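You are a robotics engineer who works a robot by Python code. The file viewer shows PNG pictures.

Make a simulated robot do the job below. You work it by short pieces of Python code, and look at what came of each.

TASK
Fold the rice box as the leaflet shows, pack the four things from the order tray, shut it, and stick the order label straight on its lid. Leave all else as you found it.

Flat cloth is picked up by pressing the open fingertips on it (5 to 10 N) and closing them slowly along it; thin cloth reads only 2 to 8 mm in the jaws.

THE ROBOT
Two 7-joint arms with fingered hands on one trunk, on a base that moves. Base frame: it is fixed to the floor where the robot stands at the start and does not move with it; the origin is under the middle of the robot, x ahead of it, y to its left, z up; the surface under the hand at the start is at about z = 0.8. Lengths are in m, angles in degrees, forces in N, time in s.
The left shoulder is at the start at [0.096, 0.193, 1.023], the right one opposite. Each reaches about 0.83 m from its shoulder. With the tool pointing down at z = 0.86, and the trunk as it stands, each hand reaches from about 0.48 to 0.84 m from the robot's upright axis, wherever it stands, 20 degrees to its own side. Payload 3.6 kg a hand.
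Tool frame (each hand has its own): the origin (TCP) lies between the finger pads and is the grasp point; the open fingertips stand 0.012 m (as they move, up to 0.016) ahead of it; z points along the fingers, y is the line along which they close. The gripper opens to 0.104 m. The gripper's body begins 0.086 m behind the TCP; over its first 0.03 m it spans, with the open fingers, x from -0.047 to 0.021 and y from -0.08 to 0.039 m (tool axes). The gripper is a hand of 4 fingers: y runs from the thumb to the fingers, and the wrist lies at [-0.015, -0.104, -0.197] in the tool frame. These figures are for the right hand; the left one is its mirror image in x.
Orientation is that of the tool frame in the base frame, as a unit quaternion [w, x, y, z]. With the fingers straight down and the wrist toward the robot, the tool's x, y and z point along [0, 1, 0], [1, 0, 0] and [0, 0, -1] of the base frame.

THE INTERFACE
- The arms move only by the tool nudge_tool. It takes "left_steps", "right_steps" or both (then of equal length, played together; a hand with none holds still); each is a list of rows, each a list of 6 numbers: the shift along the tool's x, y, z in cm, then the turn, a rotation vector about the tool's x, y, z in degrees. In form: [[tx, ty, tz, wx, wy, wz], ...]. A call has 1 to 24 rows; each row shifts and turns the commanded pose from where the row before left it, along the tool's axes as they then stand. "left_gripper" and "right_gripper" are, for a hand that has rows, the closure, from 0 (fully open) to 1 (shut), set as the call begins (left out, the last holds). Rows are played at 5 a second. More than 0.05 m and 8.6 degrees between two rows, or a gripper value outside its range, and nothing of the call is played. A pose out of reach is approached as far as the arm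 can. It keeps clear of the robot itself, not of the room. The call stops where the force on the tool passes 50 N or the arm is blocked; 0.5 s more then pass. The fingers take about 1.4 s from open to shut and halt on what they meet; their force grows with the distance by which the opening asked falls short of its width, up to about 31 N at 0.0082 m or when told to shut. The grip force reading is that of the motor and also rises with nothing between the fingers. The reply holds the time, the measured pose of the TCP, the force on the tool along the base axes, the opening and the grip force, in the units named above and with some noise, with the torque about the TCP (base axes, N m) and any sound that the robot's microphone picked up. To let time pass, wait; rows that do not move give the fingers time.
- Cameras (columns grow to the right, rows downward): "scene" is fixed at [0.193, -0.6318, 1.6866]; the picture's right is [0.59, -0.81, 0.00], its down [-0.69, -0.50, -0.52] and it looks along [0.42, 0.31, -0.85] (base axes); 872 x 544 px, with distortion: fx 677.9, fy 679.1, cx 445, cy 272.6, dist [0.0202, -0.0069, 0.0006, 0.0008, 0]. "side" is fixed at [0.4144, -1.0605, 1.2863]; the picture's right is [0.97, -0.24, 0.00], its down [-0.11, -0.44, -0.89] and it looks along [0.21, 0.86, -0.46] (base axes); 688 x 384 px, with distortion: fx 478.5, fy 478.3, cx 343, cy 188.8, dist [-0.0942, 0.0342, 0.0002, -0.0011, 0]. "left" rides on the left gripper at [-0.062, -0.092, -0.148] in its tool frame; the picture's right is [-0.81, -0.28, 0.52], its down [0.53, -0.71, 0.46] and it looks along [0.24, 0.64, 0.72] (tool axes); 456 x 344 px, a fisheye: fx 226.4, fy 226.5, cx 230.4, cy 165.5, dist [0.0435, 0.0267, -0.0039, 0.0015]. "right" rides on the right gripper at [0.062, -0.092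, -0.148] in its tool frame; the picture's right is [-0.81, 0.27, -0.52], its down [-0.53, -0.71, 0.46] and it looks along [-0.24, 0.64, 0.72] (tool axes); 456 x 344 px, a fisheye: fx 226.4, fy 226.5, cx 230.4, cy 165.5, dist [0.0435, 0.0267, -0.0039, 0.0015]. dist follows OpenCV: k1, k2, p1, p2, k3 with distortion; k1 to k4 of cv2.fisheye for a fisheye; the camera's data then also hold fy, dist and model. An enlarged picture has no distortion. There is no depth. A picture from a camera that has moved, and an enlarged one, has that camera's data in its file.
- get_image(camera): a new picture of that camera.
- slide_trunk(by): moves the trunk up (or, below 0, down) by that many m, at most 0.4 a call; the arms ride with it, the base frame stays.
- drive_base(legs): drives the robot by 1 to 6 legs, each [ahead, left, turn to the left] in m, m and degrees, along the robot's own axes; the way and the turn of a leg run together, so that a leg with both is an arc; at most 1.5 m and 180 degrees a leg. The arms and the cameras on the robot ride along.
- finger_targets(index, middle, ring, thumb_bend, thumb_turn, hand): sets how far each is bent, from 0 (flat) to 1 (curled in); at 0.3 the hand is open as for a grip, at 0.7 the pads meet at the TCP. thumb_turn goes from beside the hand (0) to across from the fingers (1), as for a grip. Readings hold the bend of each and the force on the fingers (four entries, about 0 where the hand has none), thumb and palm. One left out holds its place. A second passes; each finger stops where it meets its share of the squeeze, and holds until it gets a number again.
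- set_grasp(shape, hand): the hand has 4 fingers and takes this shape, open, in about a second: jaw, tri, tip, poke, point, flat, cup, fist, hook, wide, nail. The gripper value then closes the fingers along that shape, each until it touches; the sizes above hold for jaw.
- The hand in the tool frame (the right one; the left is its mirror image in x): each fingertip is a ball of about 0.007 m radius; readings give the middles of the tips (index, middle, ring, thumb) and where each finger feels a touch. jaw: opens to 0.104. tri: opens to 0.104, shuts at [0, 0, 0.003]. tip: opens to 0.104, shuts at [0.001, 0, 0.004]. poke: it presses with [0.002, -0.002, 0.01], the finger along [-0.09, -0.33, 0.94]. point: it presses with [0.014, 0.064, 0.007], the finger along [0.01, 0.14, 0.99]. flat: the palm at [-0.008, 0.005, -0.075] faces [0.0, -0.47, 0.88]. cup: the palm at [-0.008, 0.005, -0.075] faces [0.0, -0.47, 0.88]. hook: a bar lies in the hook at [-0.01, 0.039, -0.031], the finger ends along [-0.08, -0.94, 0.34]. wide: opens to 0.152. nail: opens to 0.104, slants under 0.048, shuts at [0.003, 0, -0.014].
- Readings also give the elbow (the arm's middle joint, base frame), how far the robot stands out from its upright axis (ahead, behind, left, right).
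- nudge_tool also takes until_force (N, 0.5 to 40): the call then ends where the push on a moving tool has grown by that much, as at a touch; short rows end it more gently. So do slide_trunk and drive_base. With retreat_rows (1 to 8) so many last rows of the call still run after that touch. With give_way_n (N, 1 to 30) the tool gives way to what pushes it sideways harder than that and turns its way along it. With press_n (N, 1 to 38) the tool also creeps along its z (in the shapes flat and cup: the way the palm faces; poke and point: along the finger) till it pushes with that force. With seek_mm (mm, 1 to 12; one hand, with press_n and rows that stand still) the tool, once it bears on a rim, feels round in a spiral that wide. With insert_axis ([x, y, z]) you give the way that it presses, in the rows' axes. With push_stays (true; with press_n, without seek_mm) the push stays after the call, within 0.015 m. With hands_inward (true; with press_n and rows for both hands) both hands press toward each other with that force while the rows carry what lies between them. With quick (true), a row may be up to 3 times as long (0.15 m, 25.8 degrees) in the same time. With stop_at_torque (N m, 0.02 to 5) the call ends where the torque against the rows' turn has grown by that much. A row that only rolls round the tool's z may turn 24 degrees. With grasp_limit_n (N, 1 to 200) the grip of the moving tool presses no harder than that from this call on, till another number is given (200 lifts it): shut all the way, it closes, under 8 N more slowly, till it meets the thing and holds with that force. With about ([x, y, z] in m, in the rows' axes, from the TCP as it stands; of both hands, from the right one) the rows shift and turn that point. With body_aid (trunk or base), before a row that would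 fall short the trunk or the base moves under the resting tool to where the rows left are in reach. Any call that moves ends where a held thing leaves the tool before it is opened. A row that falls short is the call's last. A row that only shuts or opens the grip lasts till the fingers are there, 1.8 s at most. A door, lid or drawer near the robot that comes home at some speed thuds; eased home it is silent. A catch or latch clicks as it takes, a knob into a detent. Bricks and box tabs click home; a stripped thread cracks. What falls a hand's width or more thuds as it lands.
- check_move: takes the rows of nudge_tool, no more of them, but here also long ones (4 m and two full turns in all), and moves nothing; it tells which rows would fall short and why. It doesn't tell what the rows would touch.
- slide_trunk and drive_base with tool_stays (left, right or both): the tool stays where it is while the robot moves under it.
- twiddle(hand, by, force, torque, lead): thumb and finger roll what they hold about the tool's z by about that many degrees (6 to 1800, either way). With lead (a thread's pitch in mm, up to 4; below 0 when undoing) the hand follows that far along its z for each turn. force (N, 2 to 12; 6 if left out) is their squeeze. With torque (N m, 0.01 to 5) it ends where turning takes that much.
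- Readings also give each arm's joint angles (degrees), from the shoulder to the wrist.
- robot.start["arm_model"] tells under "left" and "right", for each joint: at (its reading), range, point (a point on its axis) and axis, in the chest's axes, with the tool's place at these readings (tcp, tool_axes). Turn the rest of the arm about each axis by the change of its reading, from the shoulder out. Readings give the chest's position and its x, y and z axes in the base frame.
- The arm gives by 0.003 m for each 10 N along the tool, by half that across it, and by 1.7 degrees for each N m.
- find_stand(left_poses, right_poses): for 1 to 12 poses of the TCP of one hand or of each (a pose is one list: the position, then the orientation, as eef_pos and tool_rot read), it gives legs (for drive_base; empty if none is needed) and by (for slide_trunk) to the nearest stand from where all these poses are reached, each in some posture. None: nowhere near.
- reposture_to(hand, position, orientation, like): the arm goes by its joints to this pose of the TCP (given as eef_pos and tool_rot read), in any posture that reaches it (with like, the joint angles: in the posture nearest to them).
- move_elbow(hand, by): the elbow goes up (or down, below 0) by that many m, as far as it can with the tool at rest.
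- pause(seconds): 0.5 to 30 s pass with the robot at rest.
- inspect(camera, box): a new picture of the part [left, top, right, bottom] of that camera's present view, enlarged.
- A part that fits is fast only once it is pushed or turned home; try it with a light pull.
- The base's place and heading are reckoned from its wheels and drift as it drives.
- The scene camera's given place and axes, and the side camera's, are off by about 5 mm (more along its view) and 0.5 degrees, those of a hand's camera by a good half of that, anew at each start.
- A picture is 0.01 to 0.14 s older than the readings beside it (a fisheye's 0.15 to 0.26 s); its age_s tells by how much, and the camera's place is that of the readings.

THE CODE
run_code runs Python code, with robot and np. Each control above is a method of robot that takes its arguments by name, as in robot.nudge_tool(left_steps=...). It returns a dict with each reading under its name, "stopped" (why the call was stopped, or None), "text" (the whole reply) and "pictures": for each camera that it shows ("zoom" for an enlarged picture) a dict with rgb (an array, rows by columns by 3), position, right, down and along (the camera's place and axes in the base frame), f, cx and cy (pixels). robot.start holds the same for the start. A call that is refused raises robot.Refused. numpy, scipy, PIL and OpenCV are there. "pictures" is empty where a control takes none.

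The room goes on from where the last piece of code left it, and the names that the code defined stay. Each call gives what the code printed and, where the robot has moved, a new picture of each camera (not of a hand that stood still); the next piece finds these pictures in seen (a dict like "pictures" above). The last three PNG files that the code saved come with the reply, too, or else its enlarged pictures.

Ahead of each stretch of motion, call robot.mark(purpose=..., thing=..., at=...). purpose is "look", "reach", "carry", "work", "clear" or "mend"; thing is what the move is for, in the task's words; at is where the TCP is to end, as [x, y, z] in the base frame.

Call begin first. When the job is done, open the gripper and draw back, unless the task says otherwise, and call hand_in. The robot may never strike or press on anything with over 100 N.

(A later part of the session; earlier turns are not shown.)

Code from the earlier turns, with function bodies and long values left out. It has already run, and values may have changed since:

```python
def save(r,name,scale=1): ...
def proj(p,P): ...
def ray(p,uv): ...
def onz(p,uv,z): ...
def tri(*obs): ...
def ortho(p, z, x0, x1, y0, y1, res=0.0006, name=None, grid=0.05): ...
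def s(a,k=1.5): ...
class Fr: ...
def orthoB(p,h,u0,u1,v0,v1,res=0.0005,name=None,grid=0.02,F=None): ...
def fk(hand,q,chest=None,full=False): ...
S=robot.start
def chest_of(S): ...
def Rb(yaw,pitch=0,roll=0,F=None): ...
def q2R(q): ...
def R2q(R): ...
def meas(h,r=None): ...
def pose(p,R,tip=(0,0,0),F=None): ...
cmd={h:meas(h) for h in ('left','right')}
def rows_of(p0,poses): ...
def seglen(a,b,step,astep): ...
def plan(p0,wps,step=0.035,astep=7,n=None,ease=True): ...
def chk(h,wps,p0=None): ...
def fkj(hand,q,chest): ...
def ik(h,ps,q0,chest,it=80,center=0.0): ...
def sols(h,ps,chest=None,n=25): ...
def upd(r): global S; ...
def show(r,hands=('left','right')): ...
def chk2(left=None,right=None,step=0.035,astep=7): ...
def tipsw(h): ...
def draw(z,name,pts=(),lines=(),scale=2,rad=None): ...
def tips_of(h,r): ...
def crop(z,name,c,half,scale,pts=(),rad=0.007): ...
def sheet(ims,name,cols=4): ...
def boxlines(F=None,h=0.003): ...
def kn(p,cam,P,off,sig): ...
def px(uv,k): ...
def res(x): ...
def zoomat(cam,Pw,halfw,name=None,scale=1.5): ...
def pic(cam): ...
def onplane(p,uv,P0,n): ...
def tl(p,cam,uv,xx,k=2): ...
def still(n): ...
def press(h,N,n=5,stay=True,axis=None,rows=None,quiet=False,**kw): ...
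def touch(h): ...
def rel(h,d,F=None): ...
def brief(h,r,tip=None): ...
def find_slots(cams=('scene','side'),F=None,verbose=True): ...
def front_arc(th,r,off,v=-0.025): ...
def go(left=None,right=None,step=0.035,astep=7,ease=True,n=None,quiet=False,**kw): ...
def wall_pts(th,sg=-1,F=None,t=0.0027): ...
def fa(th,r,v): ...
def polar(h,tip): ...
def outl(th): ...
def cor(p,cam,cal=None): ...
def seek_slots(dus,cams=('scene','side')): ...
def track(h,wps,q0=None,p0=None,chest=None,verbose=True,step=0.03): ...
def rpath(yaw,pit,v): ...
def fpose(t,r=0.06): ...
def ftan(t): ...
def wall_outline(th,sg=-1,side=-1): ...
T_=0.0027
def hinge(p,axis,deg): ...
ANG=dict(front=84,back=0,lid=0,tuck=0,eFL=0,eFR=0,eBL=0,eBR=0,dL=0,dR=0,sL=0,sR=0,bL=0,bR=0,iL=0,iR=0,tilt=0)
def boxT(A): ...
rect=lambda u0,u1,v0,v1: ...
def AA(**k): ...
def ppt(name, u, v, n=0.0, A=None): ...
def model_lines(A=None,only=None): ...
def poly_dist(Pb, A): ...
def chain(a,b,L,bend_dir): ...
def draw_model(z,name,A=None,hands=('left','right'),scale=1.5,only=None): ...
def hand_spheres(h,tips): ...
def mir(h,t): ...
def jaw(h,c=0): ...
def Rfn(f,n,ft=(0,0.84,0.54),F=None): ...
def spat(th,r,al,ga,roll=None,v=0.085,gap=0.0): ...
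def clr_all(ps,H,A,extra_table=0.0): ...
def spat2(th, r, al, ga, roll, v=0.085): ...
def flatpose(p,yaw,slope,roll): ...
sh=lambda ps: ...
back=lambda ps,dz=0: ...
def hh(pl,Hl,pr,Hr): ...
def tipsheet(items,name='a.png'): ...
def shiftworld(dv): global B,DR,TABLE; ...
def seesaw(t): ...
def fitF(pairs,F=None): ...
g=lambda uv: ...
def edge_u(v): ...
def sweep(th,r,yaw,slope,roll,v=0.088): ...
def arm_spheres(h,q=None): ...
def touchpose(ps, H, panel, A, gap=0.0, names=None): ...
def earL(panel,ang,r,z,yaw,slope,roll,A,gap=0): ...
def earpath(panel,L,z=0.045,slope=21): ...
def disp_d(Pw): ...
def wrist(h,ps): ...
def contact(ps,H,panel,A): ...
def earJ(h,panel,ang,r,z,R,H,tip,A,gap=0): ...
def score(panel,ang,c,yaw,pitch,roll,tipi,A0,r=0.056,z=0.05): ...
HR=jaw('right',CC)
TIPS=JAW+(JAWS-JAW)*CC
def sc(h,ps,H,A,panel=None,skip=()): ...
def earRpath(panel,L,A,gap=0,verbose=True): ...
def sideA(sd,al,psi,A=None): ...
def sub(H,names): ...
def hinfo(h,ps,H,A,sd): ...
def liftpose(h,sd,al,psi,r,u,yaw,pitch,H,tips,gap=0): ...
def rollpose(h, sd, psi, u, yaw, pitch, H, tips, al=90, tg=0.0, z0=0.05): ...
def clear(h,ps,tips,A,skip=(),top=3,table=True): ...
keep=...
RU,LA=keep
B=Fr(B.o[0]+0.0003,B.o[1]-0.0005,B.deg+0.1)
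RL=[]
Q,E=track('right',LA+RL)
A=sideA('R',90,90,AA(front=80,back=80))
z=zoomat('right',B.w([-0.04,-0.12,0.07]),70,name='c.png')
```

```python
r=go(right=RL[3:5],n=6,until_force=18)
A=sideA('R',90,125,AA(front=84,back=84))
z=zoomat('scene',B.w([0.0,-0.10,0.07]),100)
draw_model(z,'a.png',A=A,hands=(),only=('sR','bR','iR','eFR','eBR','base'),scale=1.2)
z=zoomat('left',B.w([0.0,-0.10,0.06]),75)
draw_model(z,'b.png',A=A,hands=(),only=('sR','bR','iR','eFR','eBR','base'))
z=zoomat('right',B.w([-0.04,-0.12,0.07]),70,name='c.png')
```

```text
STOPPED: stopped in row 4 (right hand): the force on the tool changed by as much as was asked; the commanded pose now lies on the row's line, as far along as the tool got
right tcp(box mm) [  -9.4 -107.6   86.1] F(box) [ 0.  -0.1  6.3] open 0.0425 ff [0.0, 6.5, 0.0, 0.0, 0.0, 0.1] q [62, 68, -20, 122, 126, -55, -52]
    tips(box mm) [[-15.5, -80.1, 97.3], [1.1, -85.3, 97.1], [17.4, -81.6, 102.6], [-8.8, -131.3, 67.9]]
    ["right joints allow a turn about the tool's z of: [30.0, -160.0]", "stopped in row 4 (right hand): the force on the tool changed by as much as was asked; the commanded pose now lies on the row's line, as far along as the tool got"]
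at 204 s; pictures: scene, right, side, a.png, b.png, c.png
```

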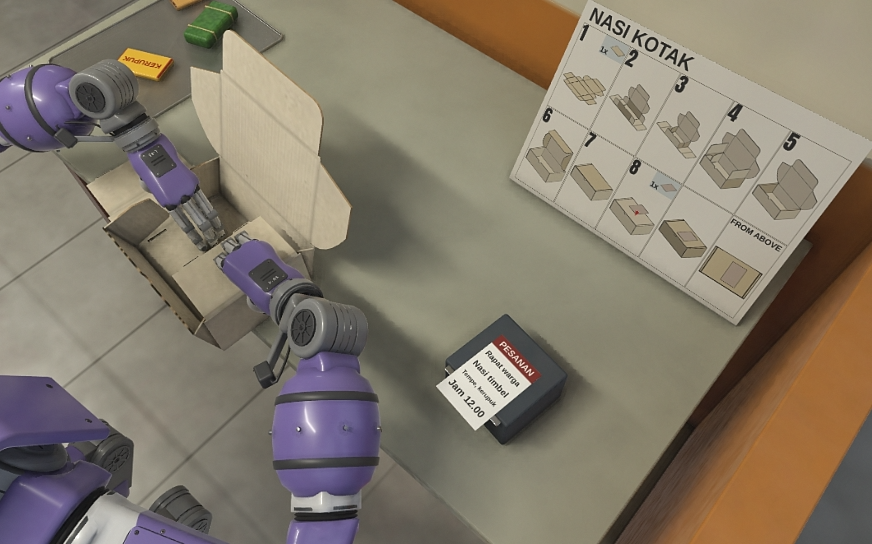

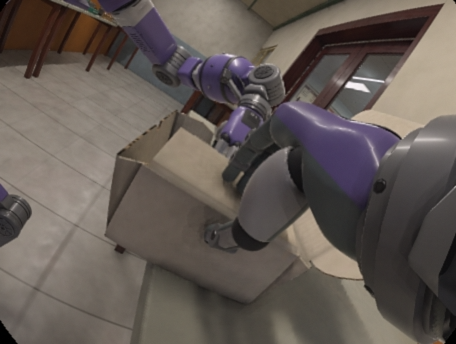

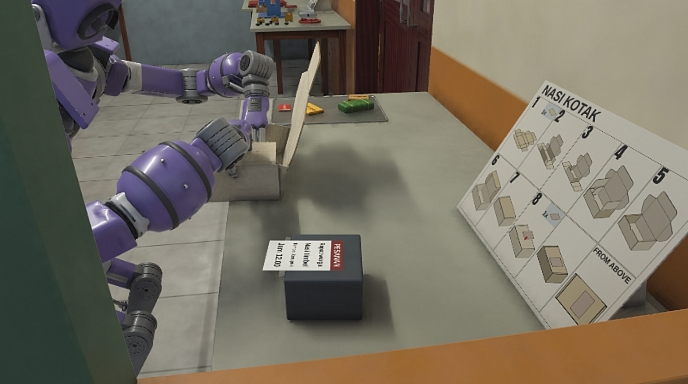

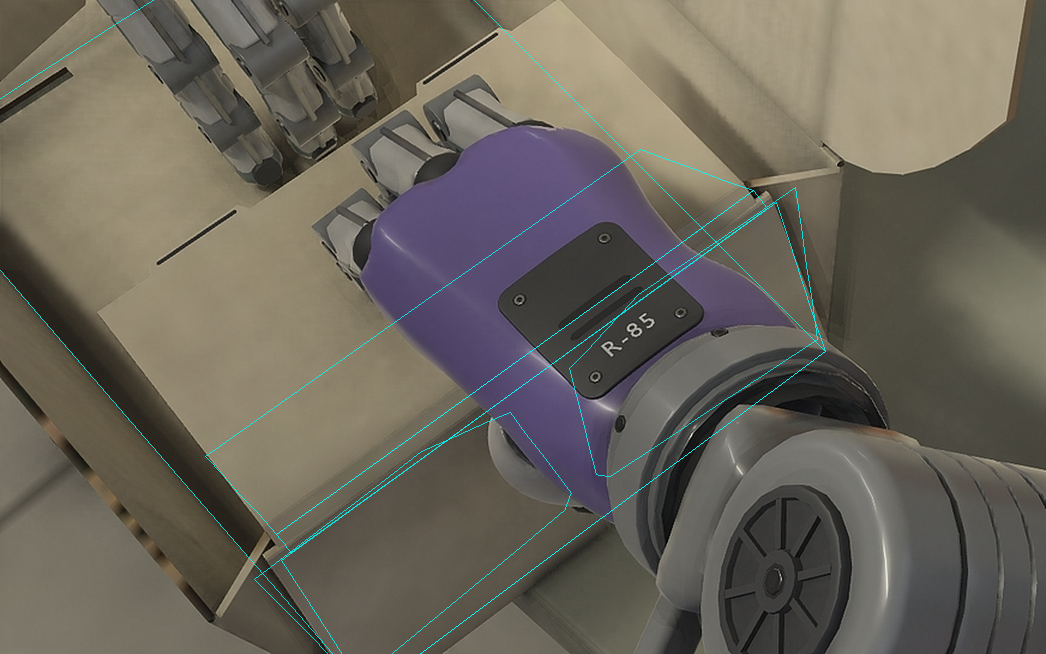

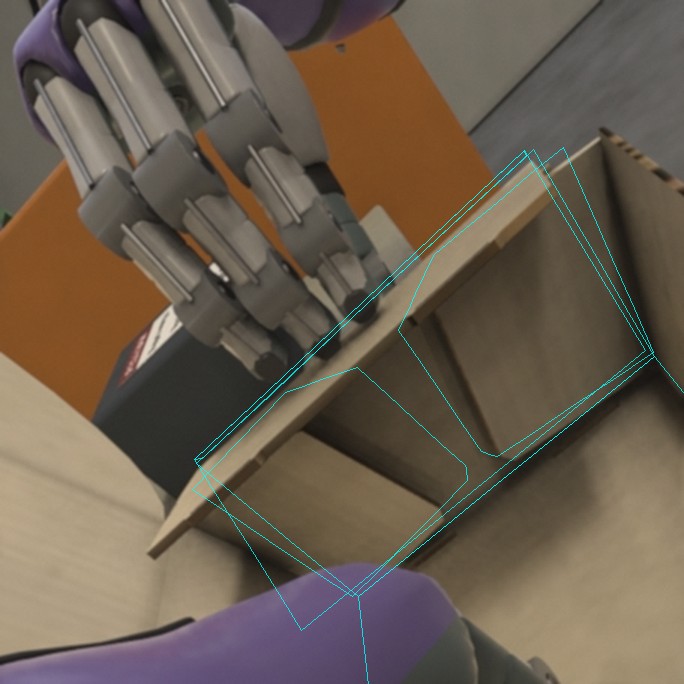

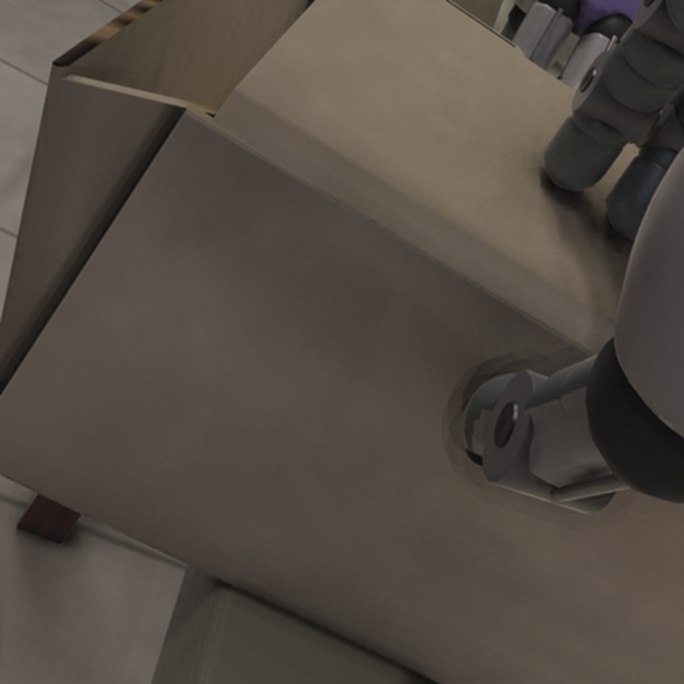

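```python
ANG.update(front=73.5,back=74.5,sR=90,bR=45,iR=40,eFR=106,eBR=106)
z=zoomat('scene',B.w([0.0,0.07,0.05]),100)
draw_model(z,'a.png',A=AA(),hands=(),only=('front','back','eFL','eBL','base','iR'),scale=1.2)
z=zoomat('scene',B.w([0.0,-0.08,0.07]),100)
draw_model(z,'b.png',A=AA(),hands=(),only=('front','back','sR','bR','iR','eFR','eBR'),scale=1.2)
HSL=jaw('left',0.97); H6L=jaw('left',0.6)
TP=mir('left',(0,0,0.0035))
def earpin(panel,wall,ang,a,hh_,roll):
    A=AA(**{wall:ang}); sg=1 if wall=='back' else -1
    p=ppt(panel,sg*(0.079+hh_),0.119+a,-T_/2,A)
    return pose(p,Rb(-90,4,roll),TP),A
for panel,wall,L,a,h_ in (('eFL','front',((73.5,-3),(82,0),(89.5,3)),0.052,0.034),('eBL','back',((74.5,0),(82,-5),(89.5,-10)),0.058,0.036)):
    for ang,ro in L:
        for ro_ in (ro,-ro):
            ps,A=earpin(panel,wall,ang,a,h_,ro_); print(panel,ang,ro_,(B.b(ps[0])*1000).round(),(B.b(wrist('left',ps))*1000).round(),clear('left',ps,HSL,A,skip=(panel,),top=4))
```

```text
eFL 73.5 -3 [-39. 121.  54.] [-13. 238. 242.] [(18, 'eBL', 'ring3'), (39, 'front', 'idx3'), (40, 'base', 'mid3'), (40, 'sL', 'th3')]
eFL 73.5 3 [-39. 121.  54.] [-34. 238. 243.] [(19, 'eBL', 'ring3'), (39, 'front', 'idx3'), (40, 'base', 'idx3'), (40, 'sL', 'th3')]
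eFL 82 0 [-32. 121.  47.] [-17. 238. 236.] [(11, 'eBL', 'ring3'), (33, 'sL', 'th3'), (34, 'base', 'mid3'), (36, 'TABLE', 'th3')]
eFL 82 0 [-32. 121.  47.] [-17. 238. 236.] [(11, 'eBL', 'ring3'), (33, 'sL', 'th3'), (34, 'base', 'mid3'), (36, 'TABLE', 'th3')]
eFL 89.5 3 [-27. 121.  41.] [-23. 238. 230.] [(6, 'eBL', 'ring3'), (27, 'base', 'idx3'), (27, 'sL', 'th3'), (29, 'TABLE', 'th3')]
eFL 89.5 -3 [-27. 121.  41.] [ -2. 238. 229.] [(5, 'eBL', 'ring3'), (27, 'base', 'mid3'), (27, 'sL', 'th3'), (29, 'TABLE', 'th3')]
eBL 74.5 0 [ 33. 121.  56.] [ 48. 238. 246.] [(26, 'back', 'ring3'), (31, 'lid', 'ring2'), (32, 'eFL', 'idx3'), (37, 'dL', 'ring2')]
eBL 74.5 0 [ 33. 121.  56.] [ 48. 238. 246.] [(26, 'back', 'ring3'), (31, 'lid', 'ring2'), (32, 'eFL', 'idx3'), (37, 'dL', 'ring2')]
eBL 82 -5 [ 27. 121.  50.] [ 59. 238. 237.] [(20, 'dL', 'palm'), (20, 'lid', 'palm'), (24, 'back', 'ring1'), (25, 'eFL', 'idx3')]
eBL 82 5 [ 26. 121.  50.] [ 24. 238. 240.] [(24, 'eFL', 'idx3'), (25, 'back', 'ring3'), (30, 'lid', 'ring2'), (35, 'dL', 'palm')]
eBL 89.5 -10 [ 22. 121.  43.] [ 71. 238. 226.] [(-6, 'dL', 'cuff'), (2, 'lid', 'palm'), (14, 'back', 'ring1'), (18, 'eFL', 'idx3')]
eBL 89.5 10 [ 21. 121.  43.] [  1. 238. 232.] [(18, 'eFL', 'idx3'), (25, 'back', 'ring3'), (28, 'base', 'idx3'), (28, 'lid', 'ring2')]
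at 204 s; pictures: a.png, b.png
```

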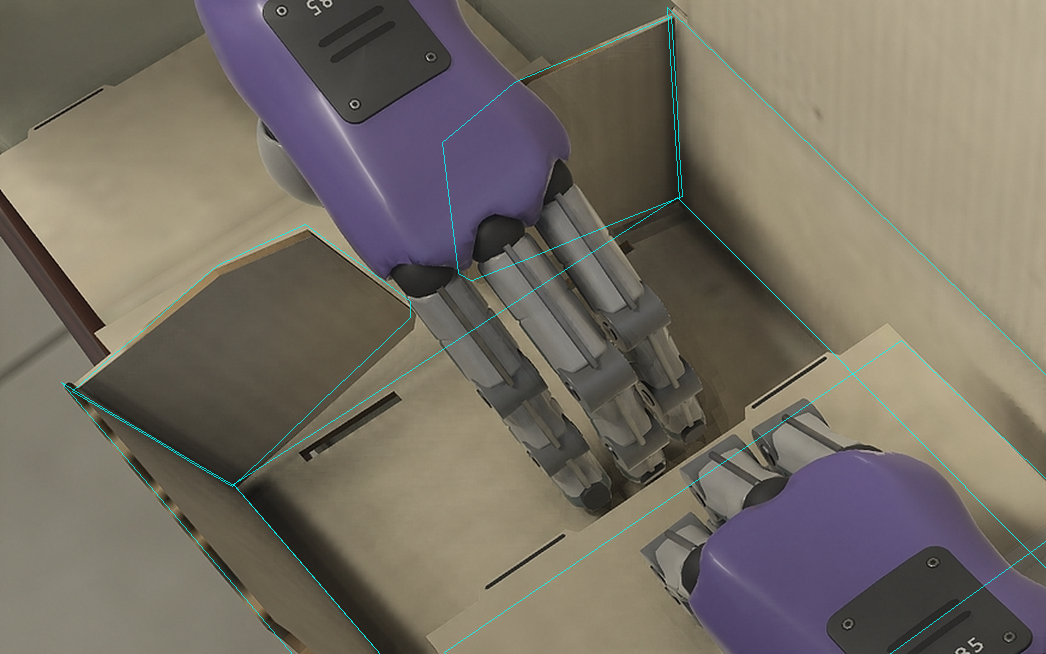

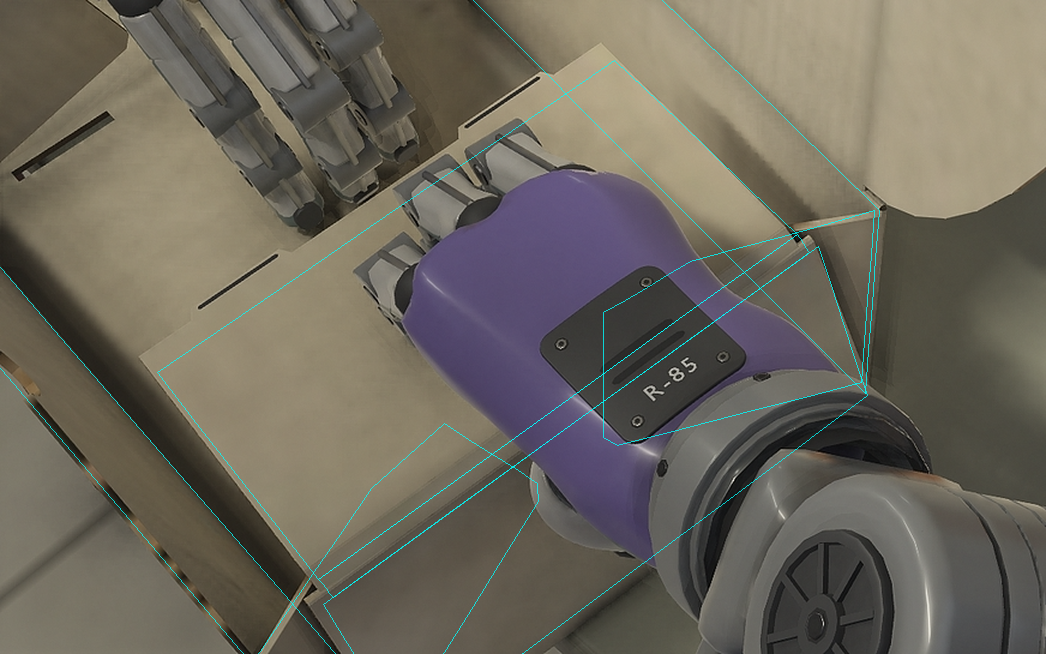

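```python
fp=[earpin('eFL','front',a_,0.049,0.034,ro)[0] for a_,ro in ((73.5,4),(79,1),(85,-3),(90,-6))]
robot.mark(purpose='mend',thing='front wall of the rice box, to stand it upright by its ear',at=[float(x) for x in fp[-1][0]])
cmd['left']=meas('left')
r=go(left=[(cmd['left'][0]+B.R@np.array([-0.003,0.004,0.022]),cmd['left'][1])],n=2,quiet=True); cmd['left']=meas('left')
print(min(clear('left',ps,H6L,AA(),top=1)[0] for ps in plan(cmd['left'],[fp[0]],0.005,ease=False)))
r=go(left=[fp[0]],n=5,left_gripper=0.72)
z=zoomat('scene',B.w([-0.03,0.11,0.05]),70)
draw_model(z,'a.png',A=AA(),hands=(),only=('front','back','eFL','eBL','base'),scale=1.2)
```

```text
(6, 'eFL', 'th3')
left tcp(box mm) [-42.4 120.4  53.7] F(box) [-1.  -0.8  0.3] open 0.032 ff [0.0, 0.1, 0.0, 0.1, 0.0, 0.0] q [95, 50, -46, 118, 103, -81, -40]
    tips(box mm) [[-47.9, 99.2, 51.7], [-30.6, 98.7, 52.7], [-14.8, 98.8, 57.3], [-42.1, 143.7, 49.5]]
    ["left joints allow a turn about the tool's z of: [160.0, -70.0]"]
at 207 s; pictures: scene, left, side, a.png
```

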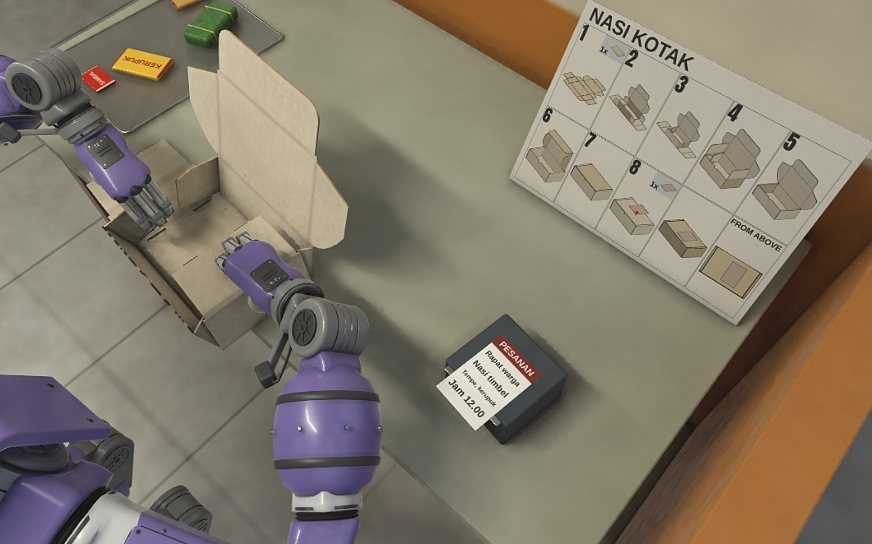

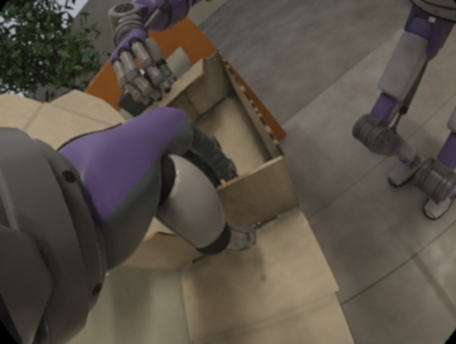

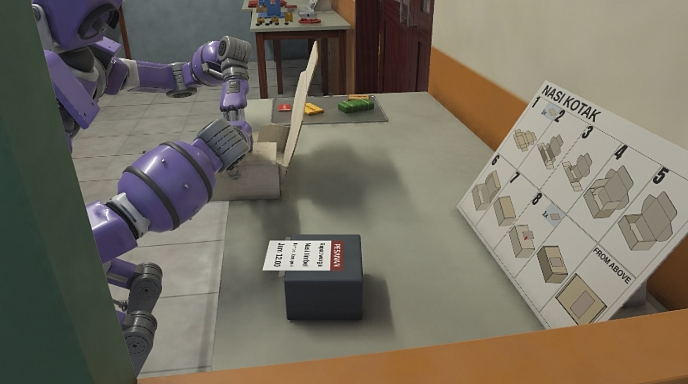

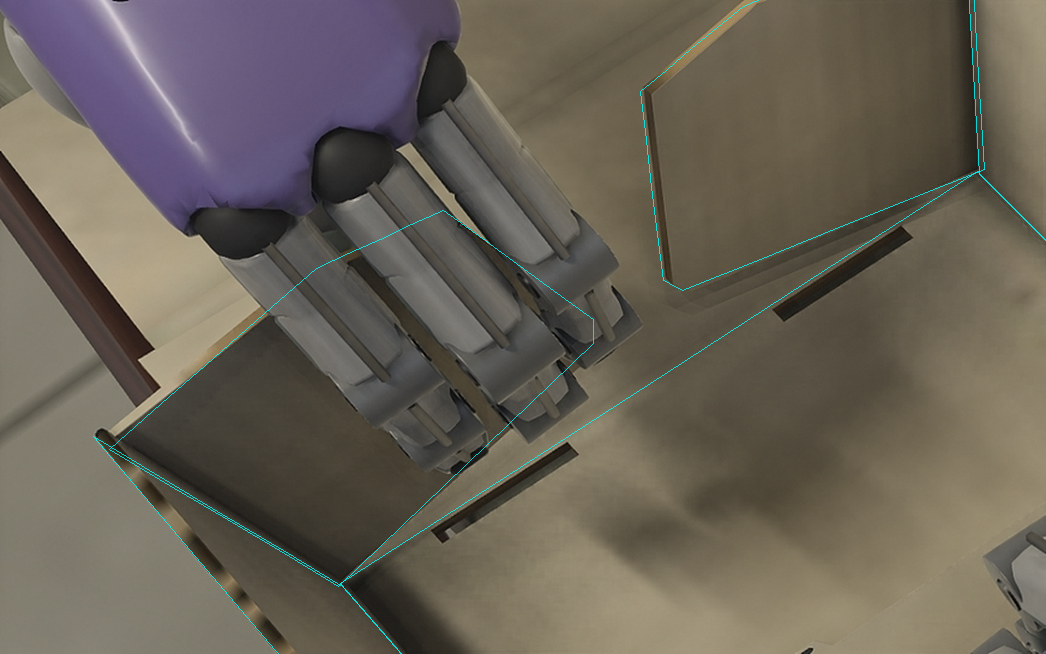

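```python
r=upd(robot.nudge_tool(left_steps=still(1),left_gripper=1.0,grasp_limit_n=14)); show(r,['left'])
r=go(left=fp[1:],n=4,until_force=16)
z=zoomat('scene',B.w([-0.02,0.0,0.05]),130)
draw_model(z,'a.png',A=AA(front=89),hands=(),only=('front','back','eFL','eBL','base','sR','iR'),scale=1.3)
```

```text
left tcp(box mm) [-41.5 122.   52. ] F(box) [0.1 2.2 0.4] open 0.0021 ff [4.9, 2.2, 2.4, 0.0, 11.4, 0.0] q [94, 50, -46, 118, 103, -81, -40]
    tips(box mm) [[-47.2, 116.9, 49.6], [-30.2, 116.6, 50.3], [-12.9, 116.5, 54.2], [-41.7, 130.0, 49.8]]
    ["left joints allow a turn about the tool's z of: [160.0, -70.0]"]
left tcp(box mm) [-31.  120.9  43.5] F(box) [-2.1  2.2  4.2] open 0.002 ff [5.8, 3.5, 2.0, 0.0, 13.3, 0.0] q [97, 44, -49, 106, 107, -87, -41]
    tips(box mm) [[-37.2, 117.0, 41.3], [-20.3, 115.4, 40.0], [-2.5, 115.0, 40.9], [-32.0, 129.4, 41.1]]
    ["left joints allow a turn about the tool's z of: [140.0, -230.0]"]
at 210 s; pictures: scene, left, side, a.png
```

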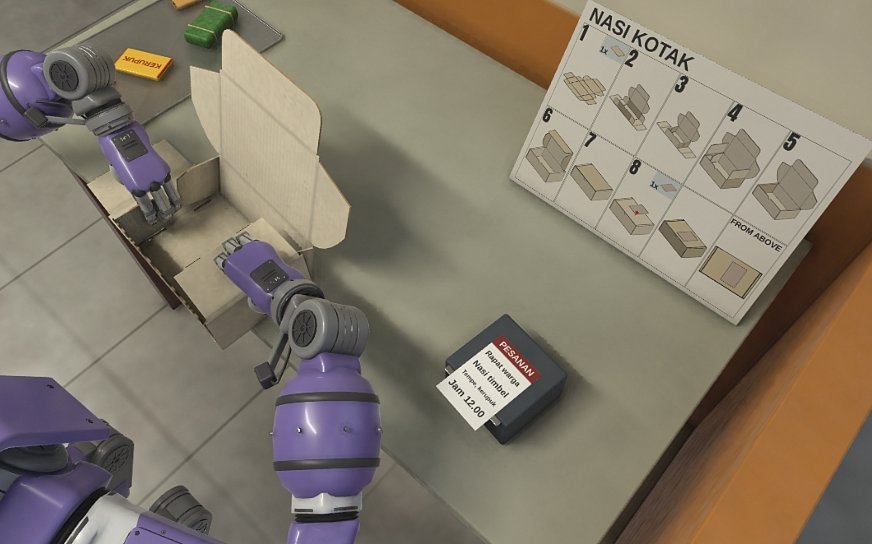

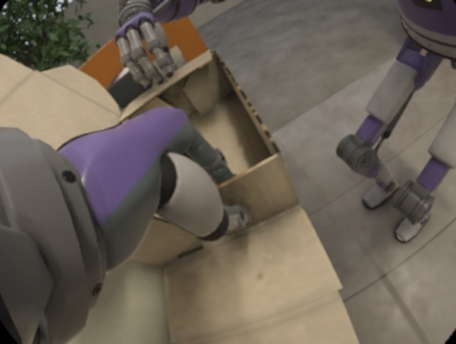

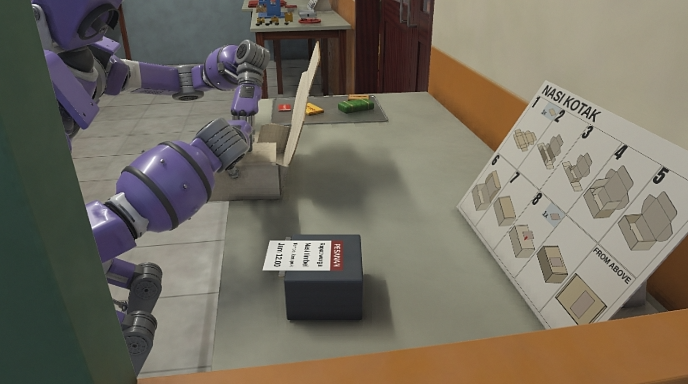

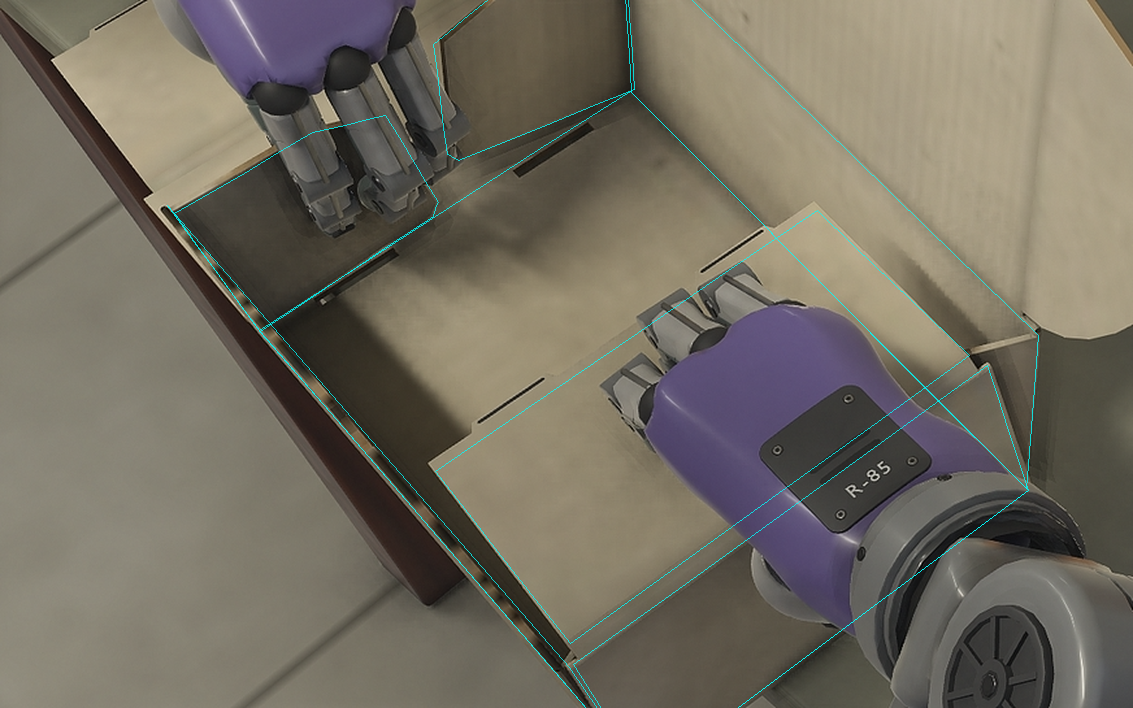

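```python
bp=[earpin('eBL','back',a_,0.057,0.036,ro)[0] for a_,ro in ((74.5,0),(80,3),(86,7),(91,10))]
robot.mark(purpose='mend',thing='back wall of the rice box, to stand it upright by its ear',at=[float(x) for x in bp[-1][0]])
r=upd(robot.nudge_tool(left_steps=still(1),left_gripper=0.72))
r=go(left=[bp[0]],n=4)
z=zoomat('scene',B.w([-0.02,0.0,0.05]),130)
draw_model(z,'a.png',A=AA(front=83),hands=(),only=('front','back','eFL','eBL','base','sR','iR'),scale=1.3)
```

```text
left tcp(box mm) [ 33.  120.5  57.1] F(box) [0.8 0.2 0.1] open 0.0288 ff [0.0, 0.0, 0.0, 0.0, 0.0, 0.0] q [102, 38, -49, 95, 103, -88, -47]
    tips(box mm) [[27.3, 99.9, 54.3], [43.3, 98.9, 55.0], [61.2, 98.5, 58.4], [33.1, 143.5, 52.7]]
    ["left joints allow a turn about the tool's z of: [130.0, -230.0]"]
at 214 s; pictures: scene, left, side, a.png
```

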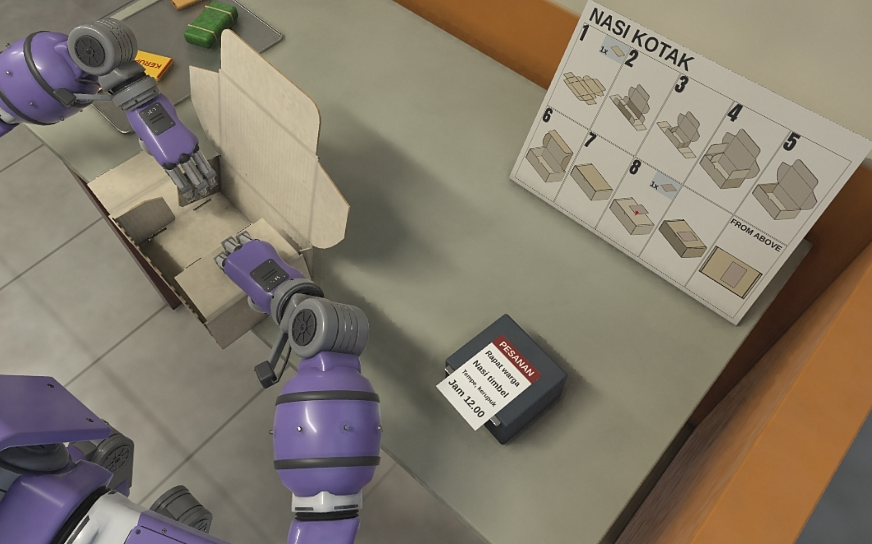

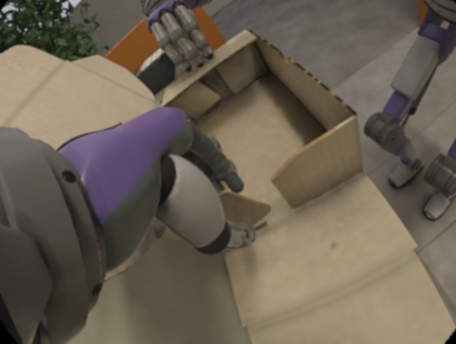

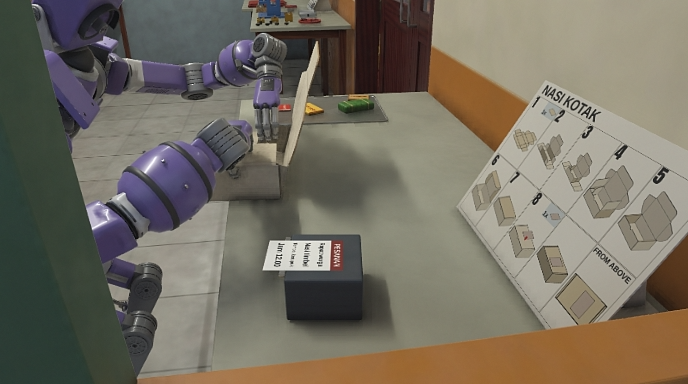

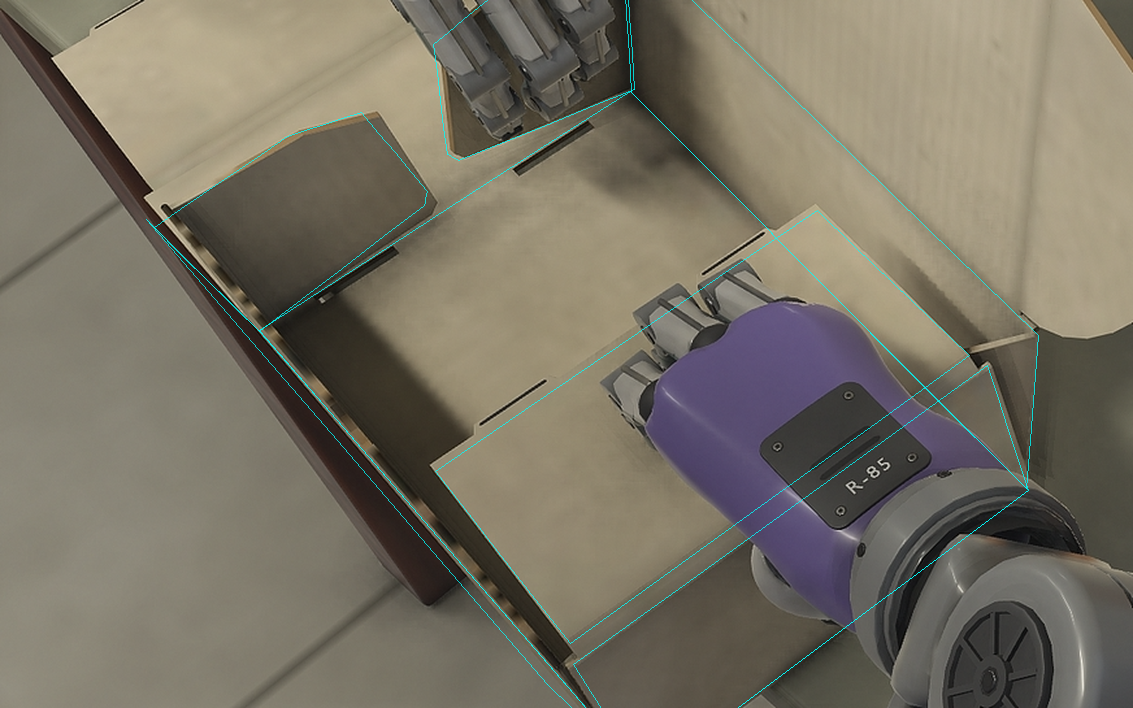

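```python
ANG.update(front=88)
r=upd(robot.nudge_tool(left_steps=still(1),left_gripper=1.0,grasp_limit_n=16)); show(r,['left'])
r=go(left=bp[1:],n=4,until_force=16)
z=zoomat('scene',B.w([0.0,0.0,0.05]),130)
draw_model(z,'a.png',A=AA(back=89,eFR=90,eBR=90),hands=(),only=('front','back','eFL','eBL','base','sR','iR'),scale=1.3)
z=zoomat('left',B.w([0.0,-0.10,0.05]),60)
draw_model(z,'b.png',A=AA(back=89,eFR=90,eBR=90),hands=(),only=('sR','bR','iR','eFR','eBR','base'))
```

```text
left tcp(box mm) [ 32.6 120.2  56.4] F(box) [-0.3 -0.7 -0.2] open 0.0 ff [8.8, 3.3, 3.3, 0.1, 14.2, 0.1] q [102, 38, -49, 95, 103, -88, -47]
    tips(box mm) [[26.8, 117.4, 52.9], [43.2, 115.8, 53.8], [61.6, 115.9, 55.3], [32.0, 130.2, 53.4]]
    ["left joints allow a turn about the tool's z of: [130.0, -230.0]"]
left tcp(box mm) [ 20.8 120.   43.3] F(box) [-1.1 -1.9  3.3] open 0.0 ff [8.4, 4.1, 4.4, 0.0, 15.0, 0.0] q [95, 44, -47, 108, 97, -80, -49]
    tips(box mm) [[16.0, 117.1, 38.1], [30.9, 117.4, 41.8], [47.4, 116.6, 47.6], [20.6, 130.0, 40.2]]
    ["left joints allow a turn about the tool's z of: [150.0, -180.0]"]
at 217 s; pictures: scene, left, side, a.png, b.png
```

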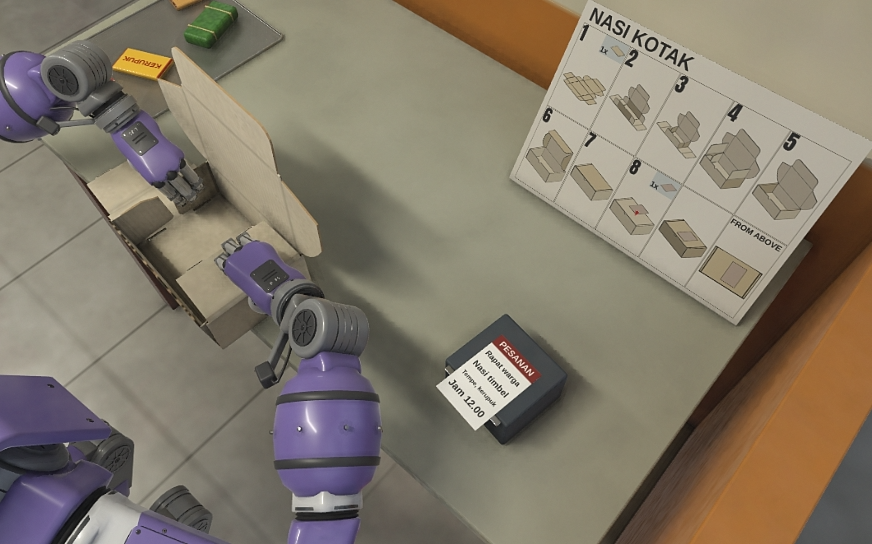

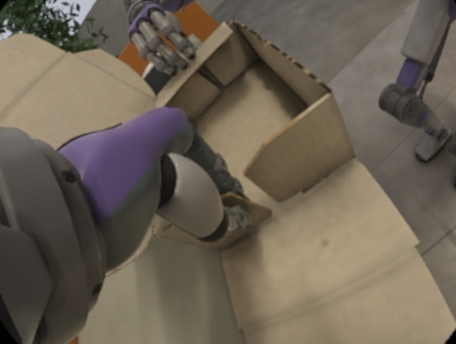

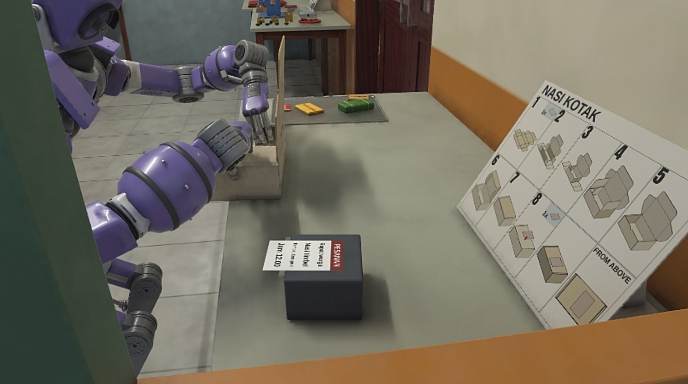

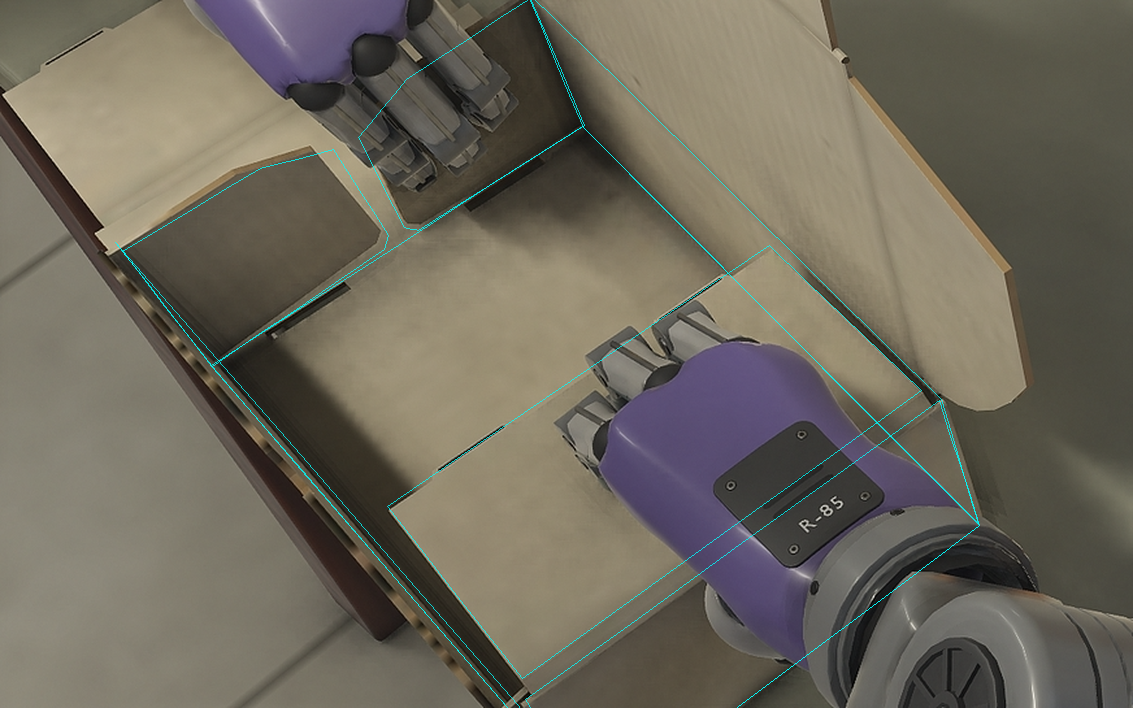

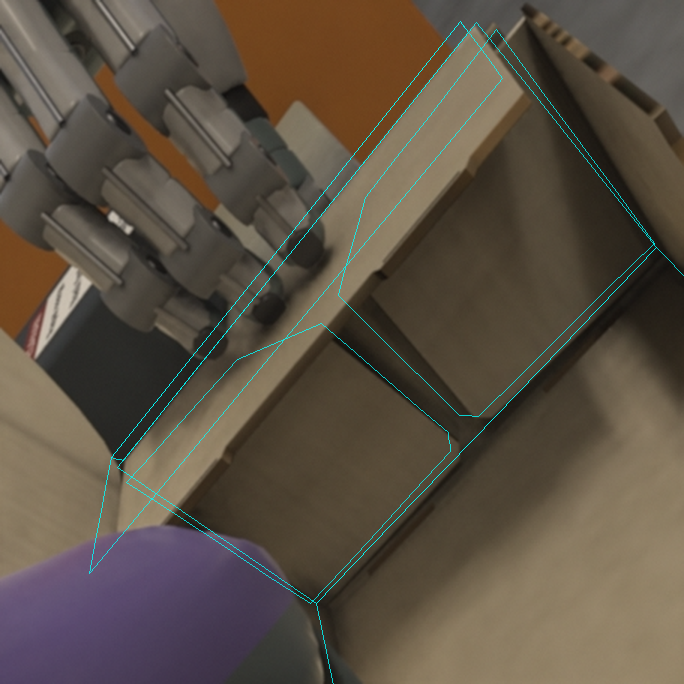

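```python
ANG.update(front=83,back=89.5,eFR=92,eBR=91)
robot.mark(purpose='work',thing='right inner side flap of the rice box',at=[float(x) for x in RL[-1][0]])
print((B.b(meas('right')[0])*1000).round(),(B.b(cmd['right'][0])*1000).round())
cmd['right']=(meas('right')[0]-[0,0,0.0015],meas('right')[1])
r=go(right=RL[3:5],n=5,until_force=16)
A=sideA('R',90,128)
z=zoomat('scene',B.w([0.0,-0.10,0.07]),100)
draw_model(z,'a.png',A=A,hands=(),only=('sR','bR','iR','eFR','eBR','base'),scale=1.2)
z=zoomat('left',B.w([0.0,-0.10,0.05]),60)
draw_model(z,'b.png',A=A,hands=(),only=('sR','bR','iR','eFR','eBR','base'))
z=zoomat('right',B.w([-0.04,-0.12,0.07]),70,name='c.png')
```

```text
[  -8. -109.   84.] [  -9. -108.   86.]
right tcp(box mm) [ -10.3 -105.5   59.3] F(box) [-0.3  0.2  2.6] open 0.0446 ff [1.0, 1.3, 0.0, 0.1, 0.0, 0.0] q [76, 65, -31, 124, 109, -64, -36]
    tips(box mm) [[-16.5, -75.3, 64.4], [1.1, -76.5, 63.8], [16.6, -76.1, 68.0], [-9.8, -133.2, 47.8]]
    ["right joints allow a turn about the tool's z of: [50.0, -170.0]"]
at 218 s; pictures: scene, right, side, a.png, b.png, c.png
```

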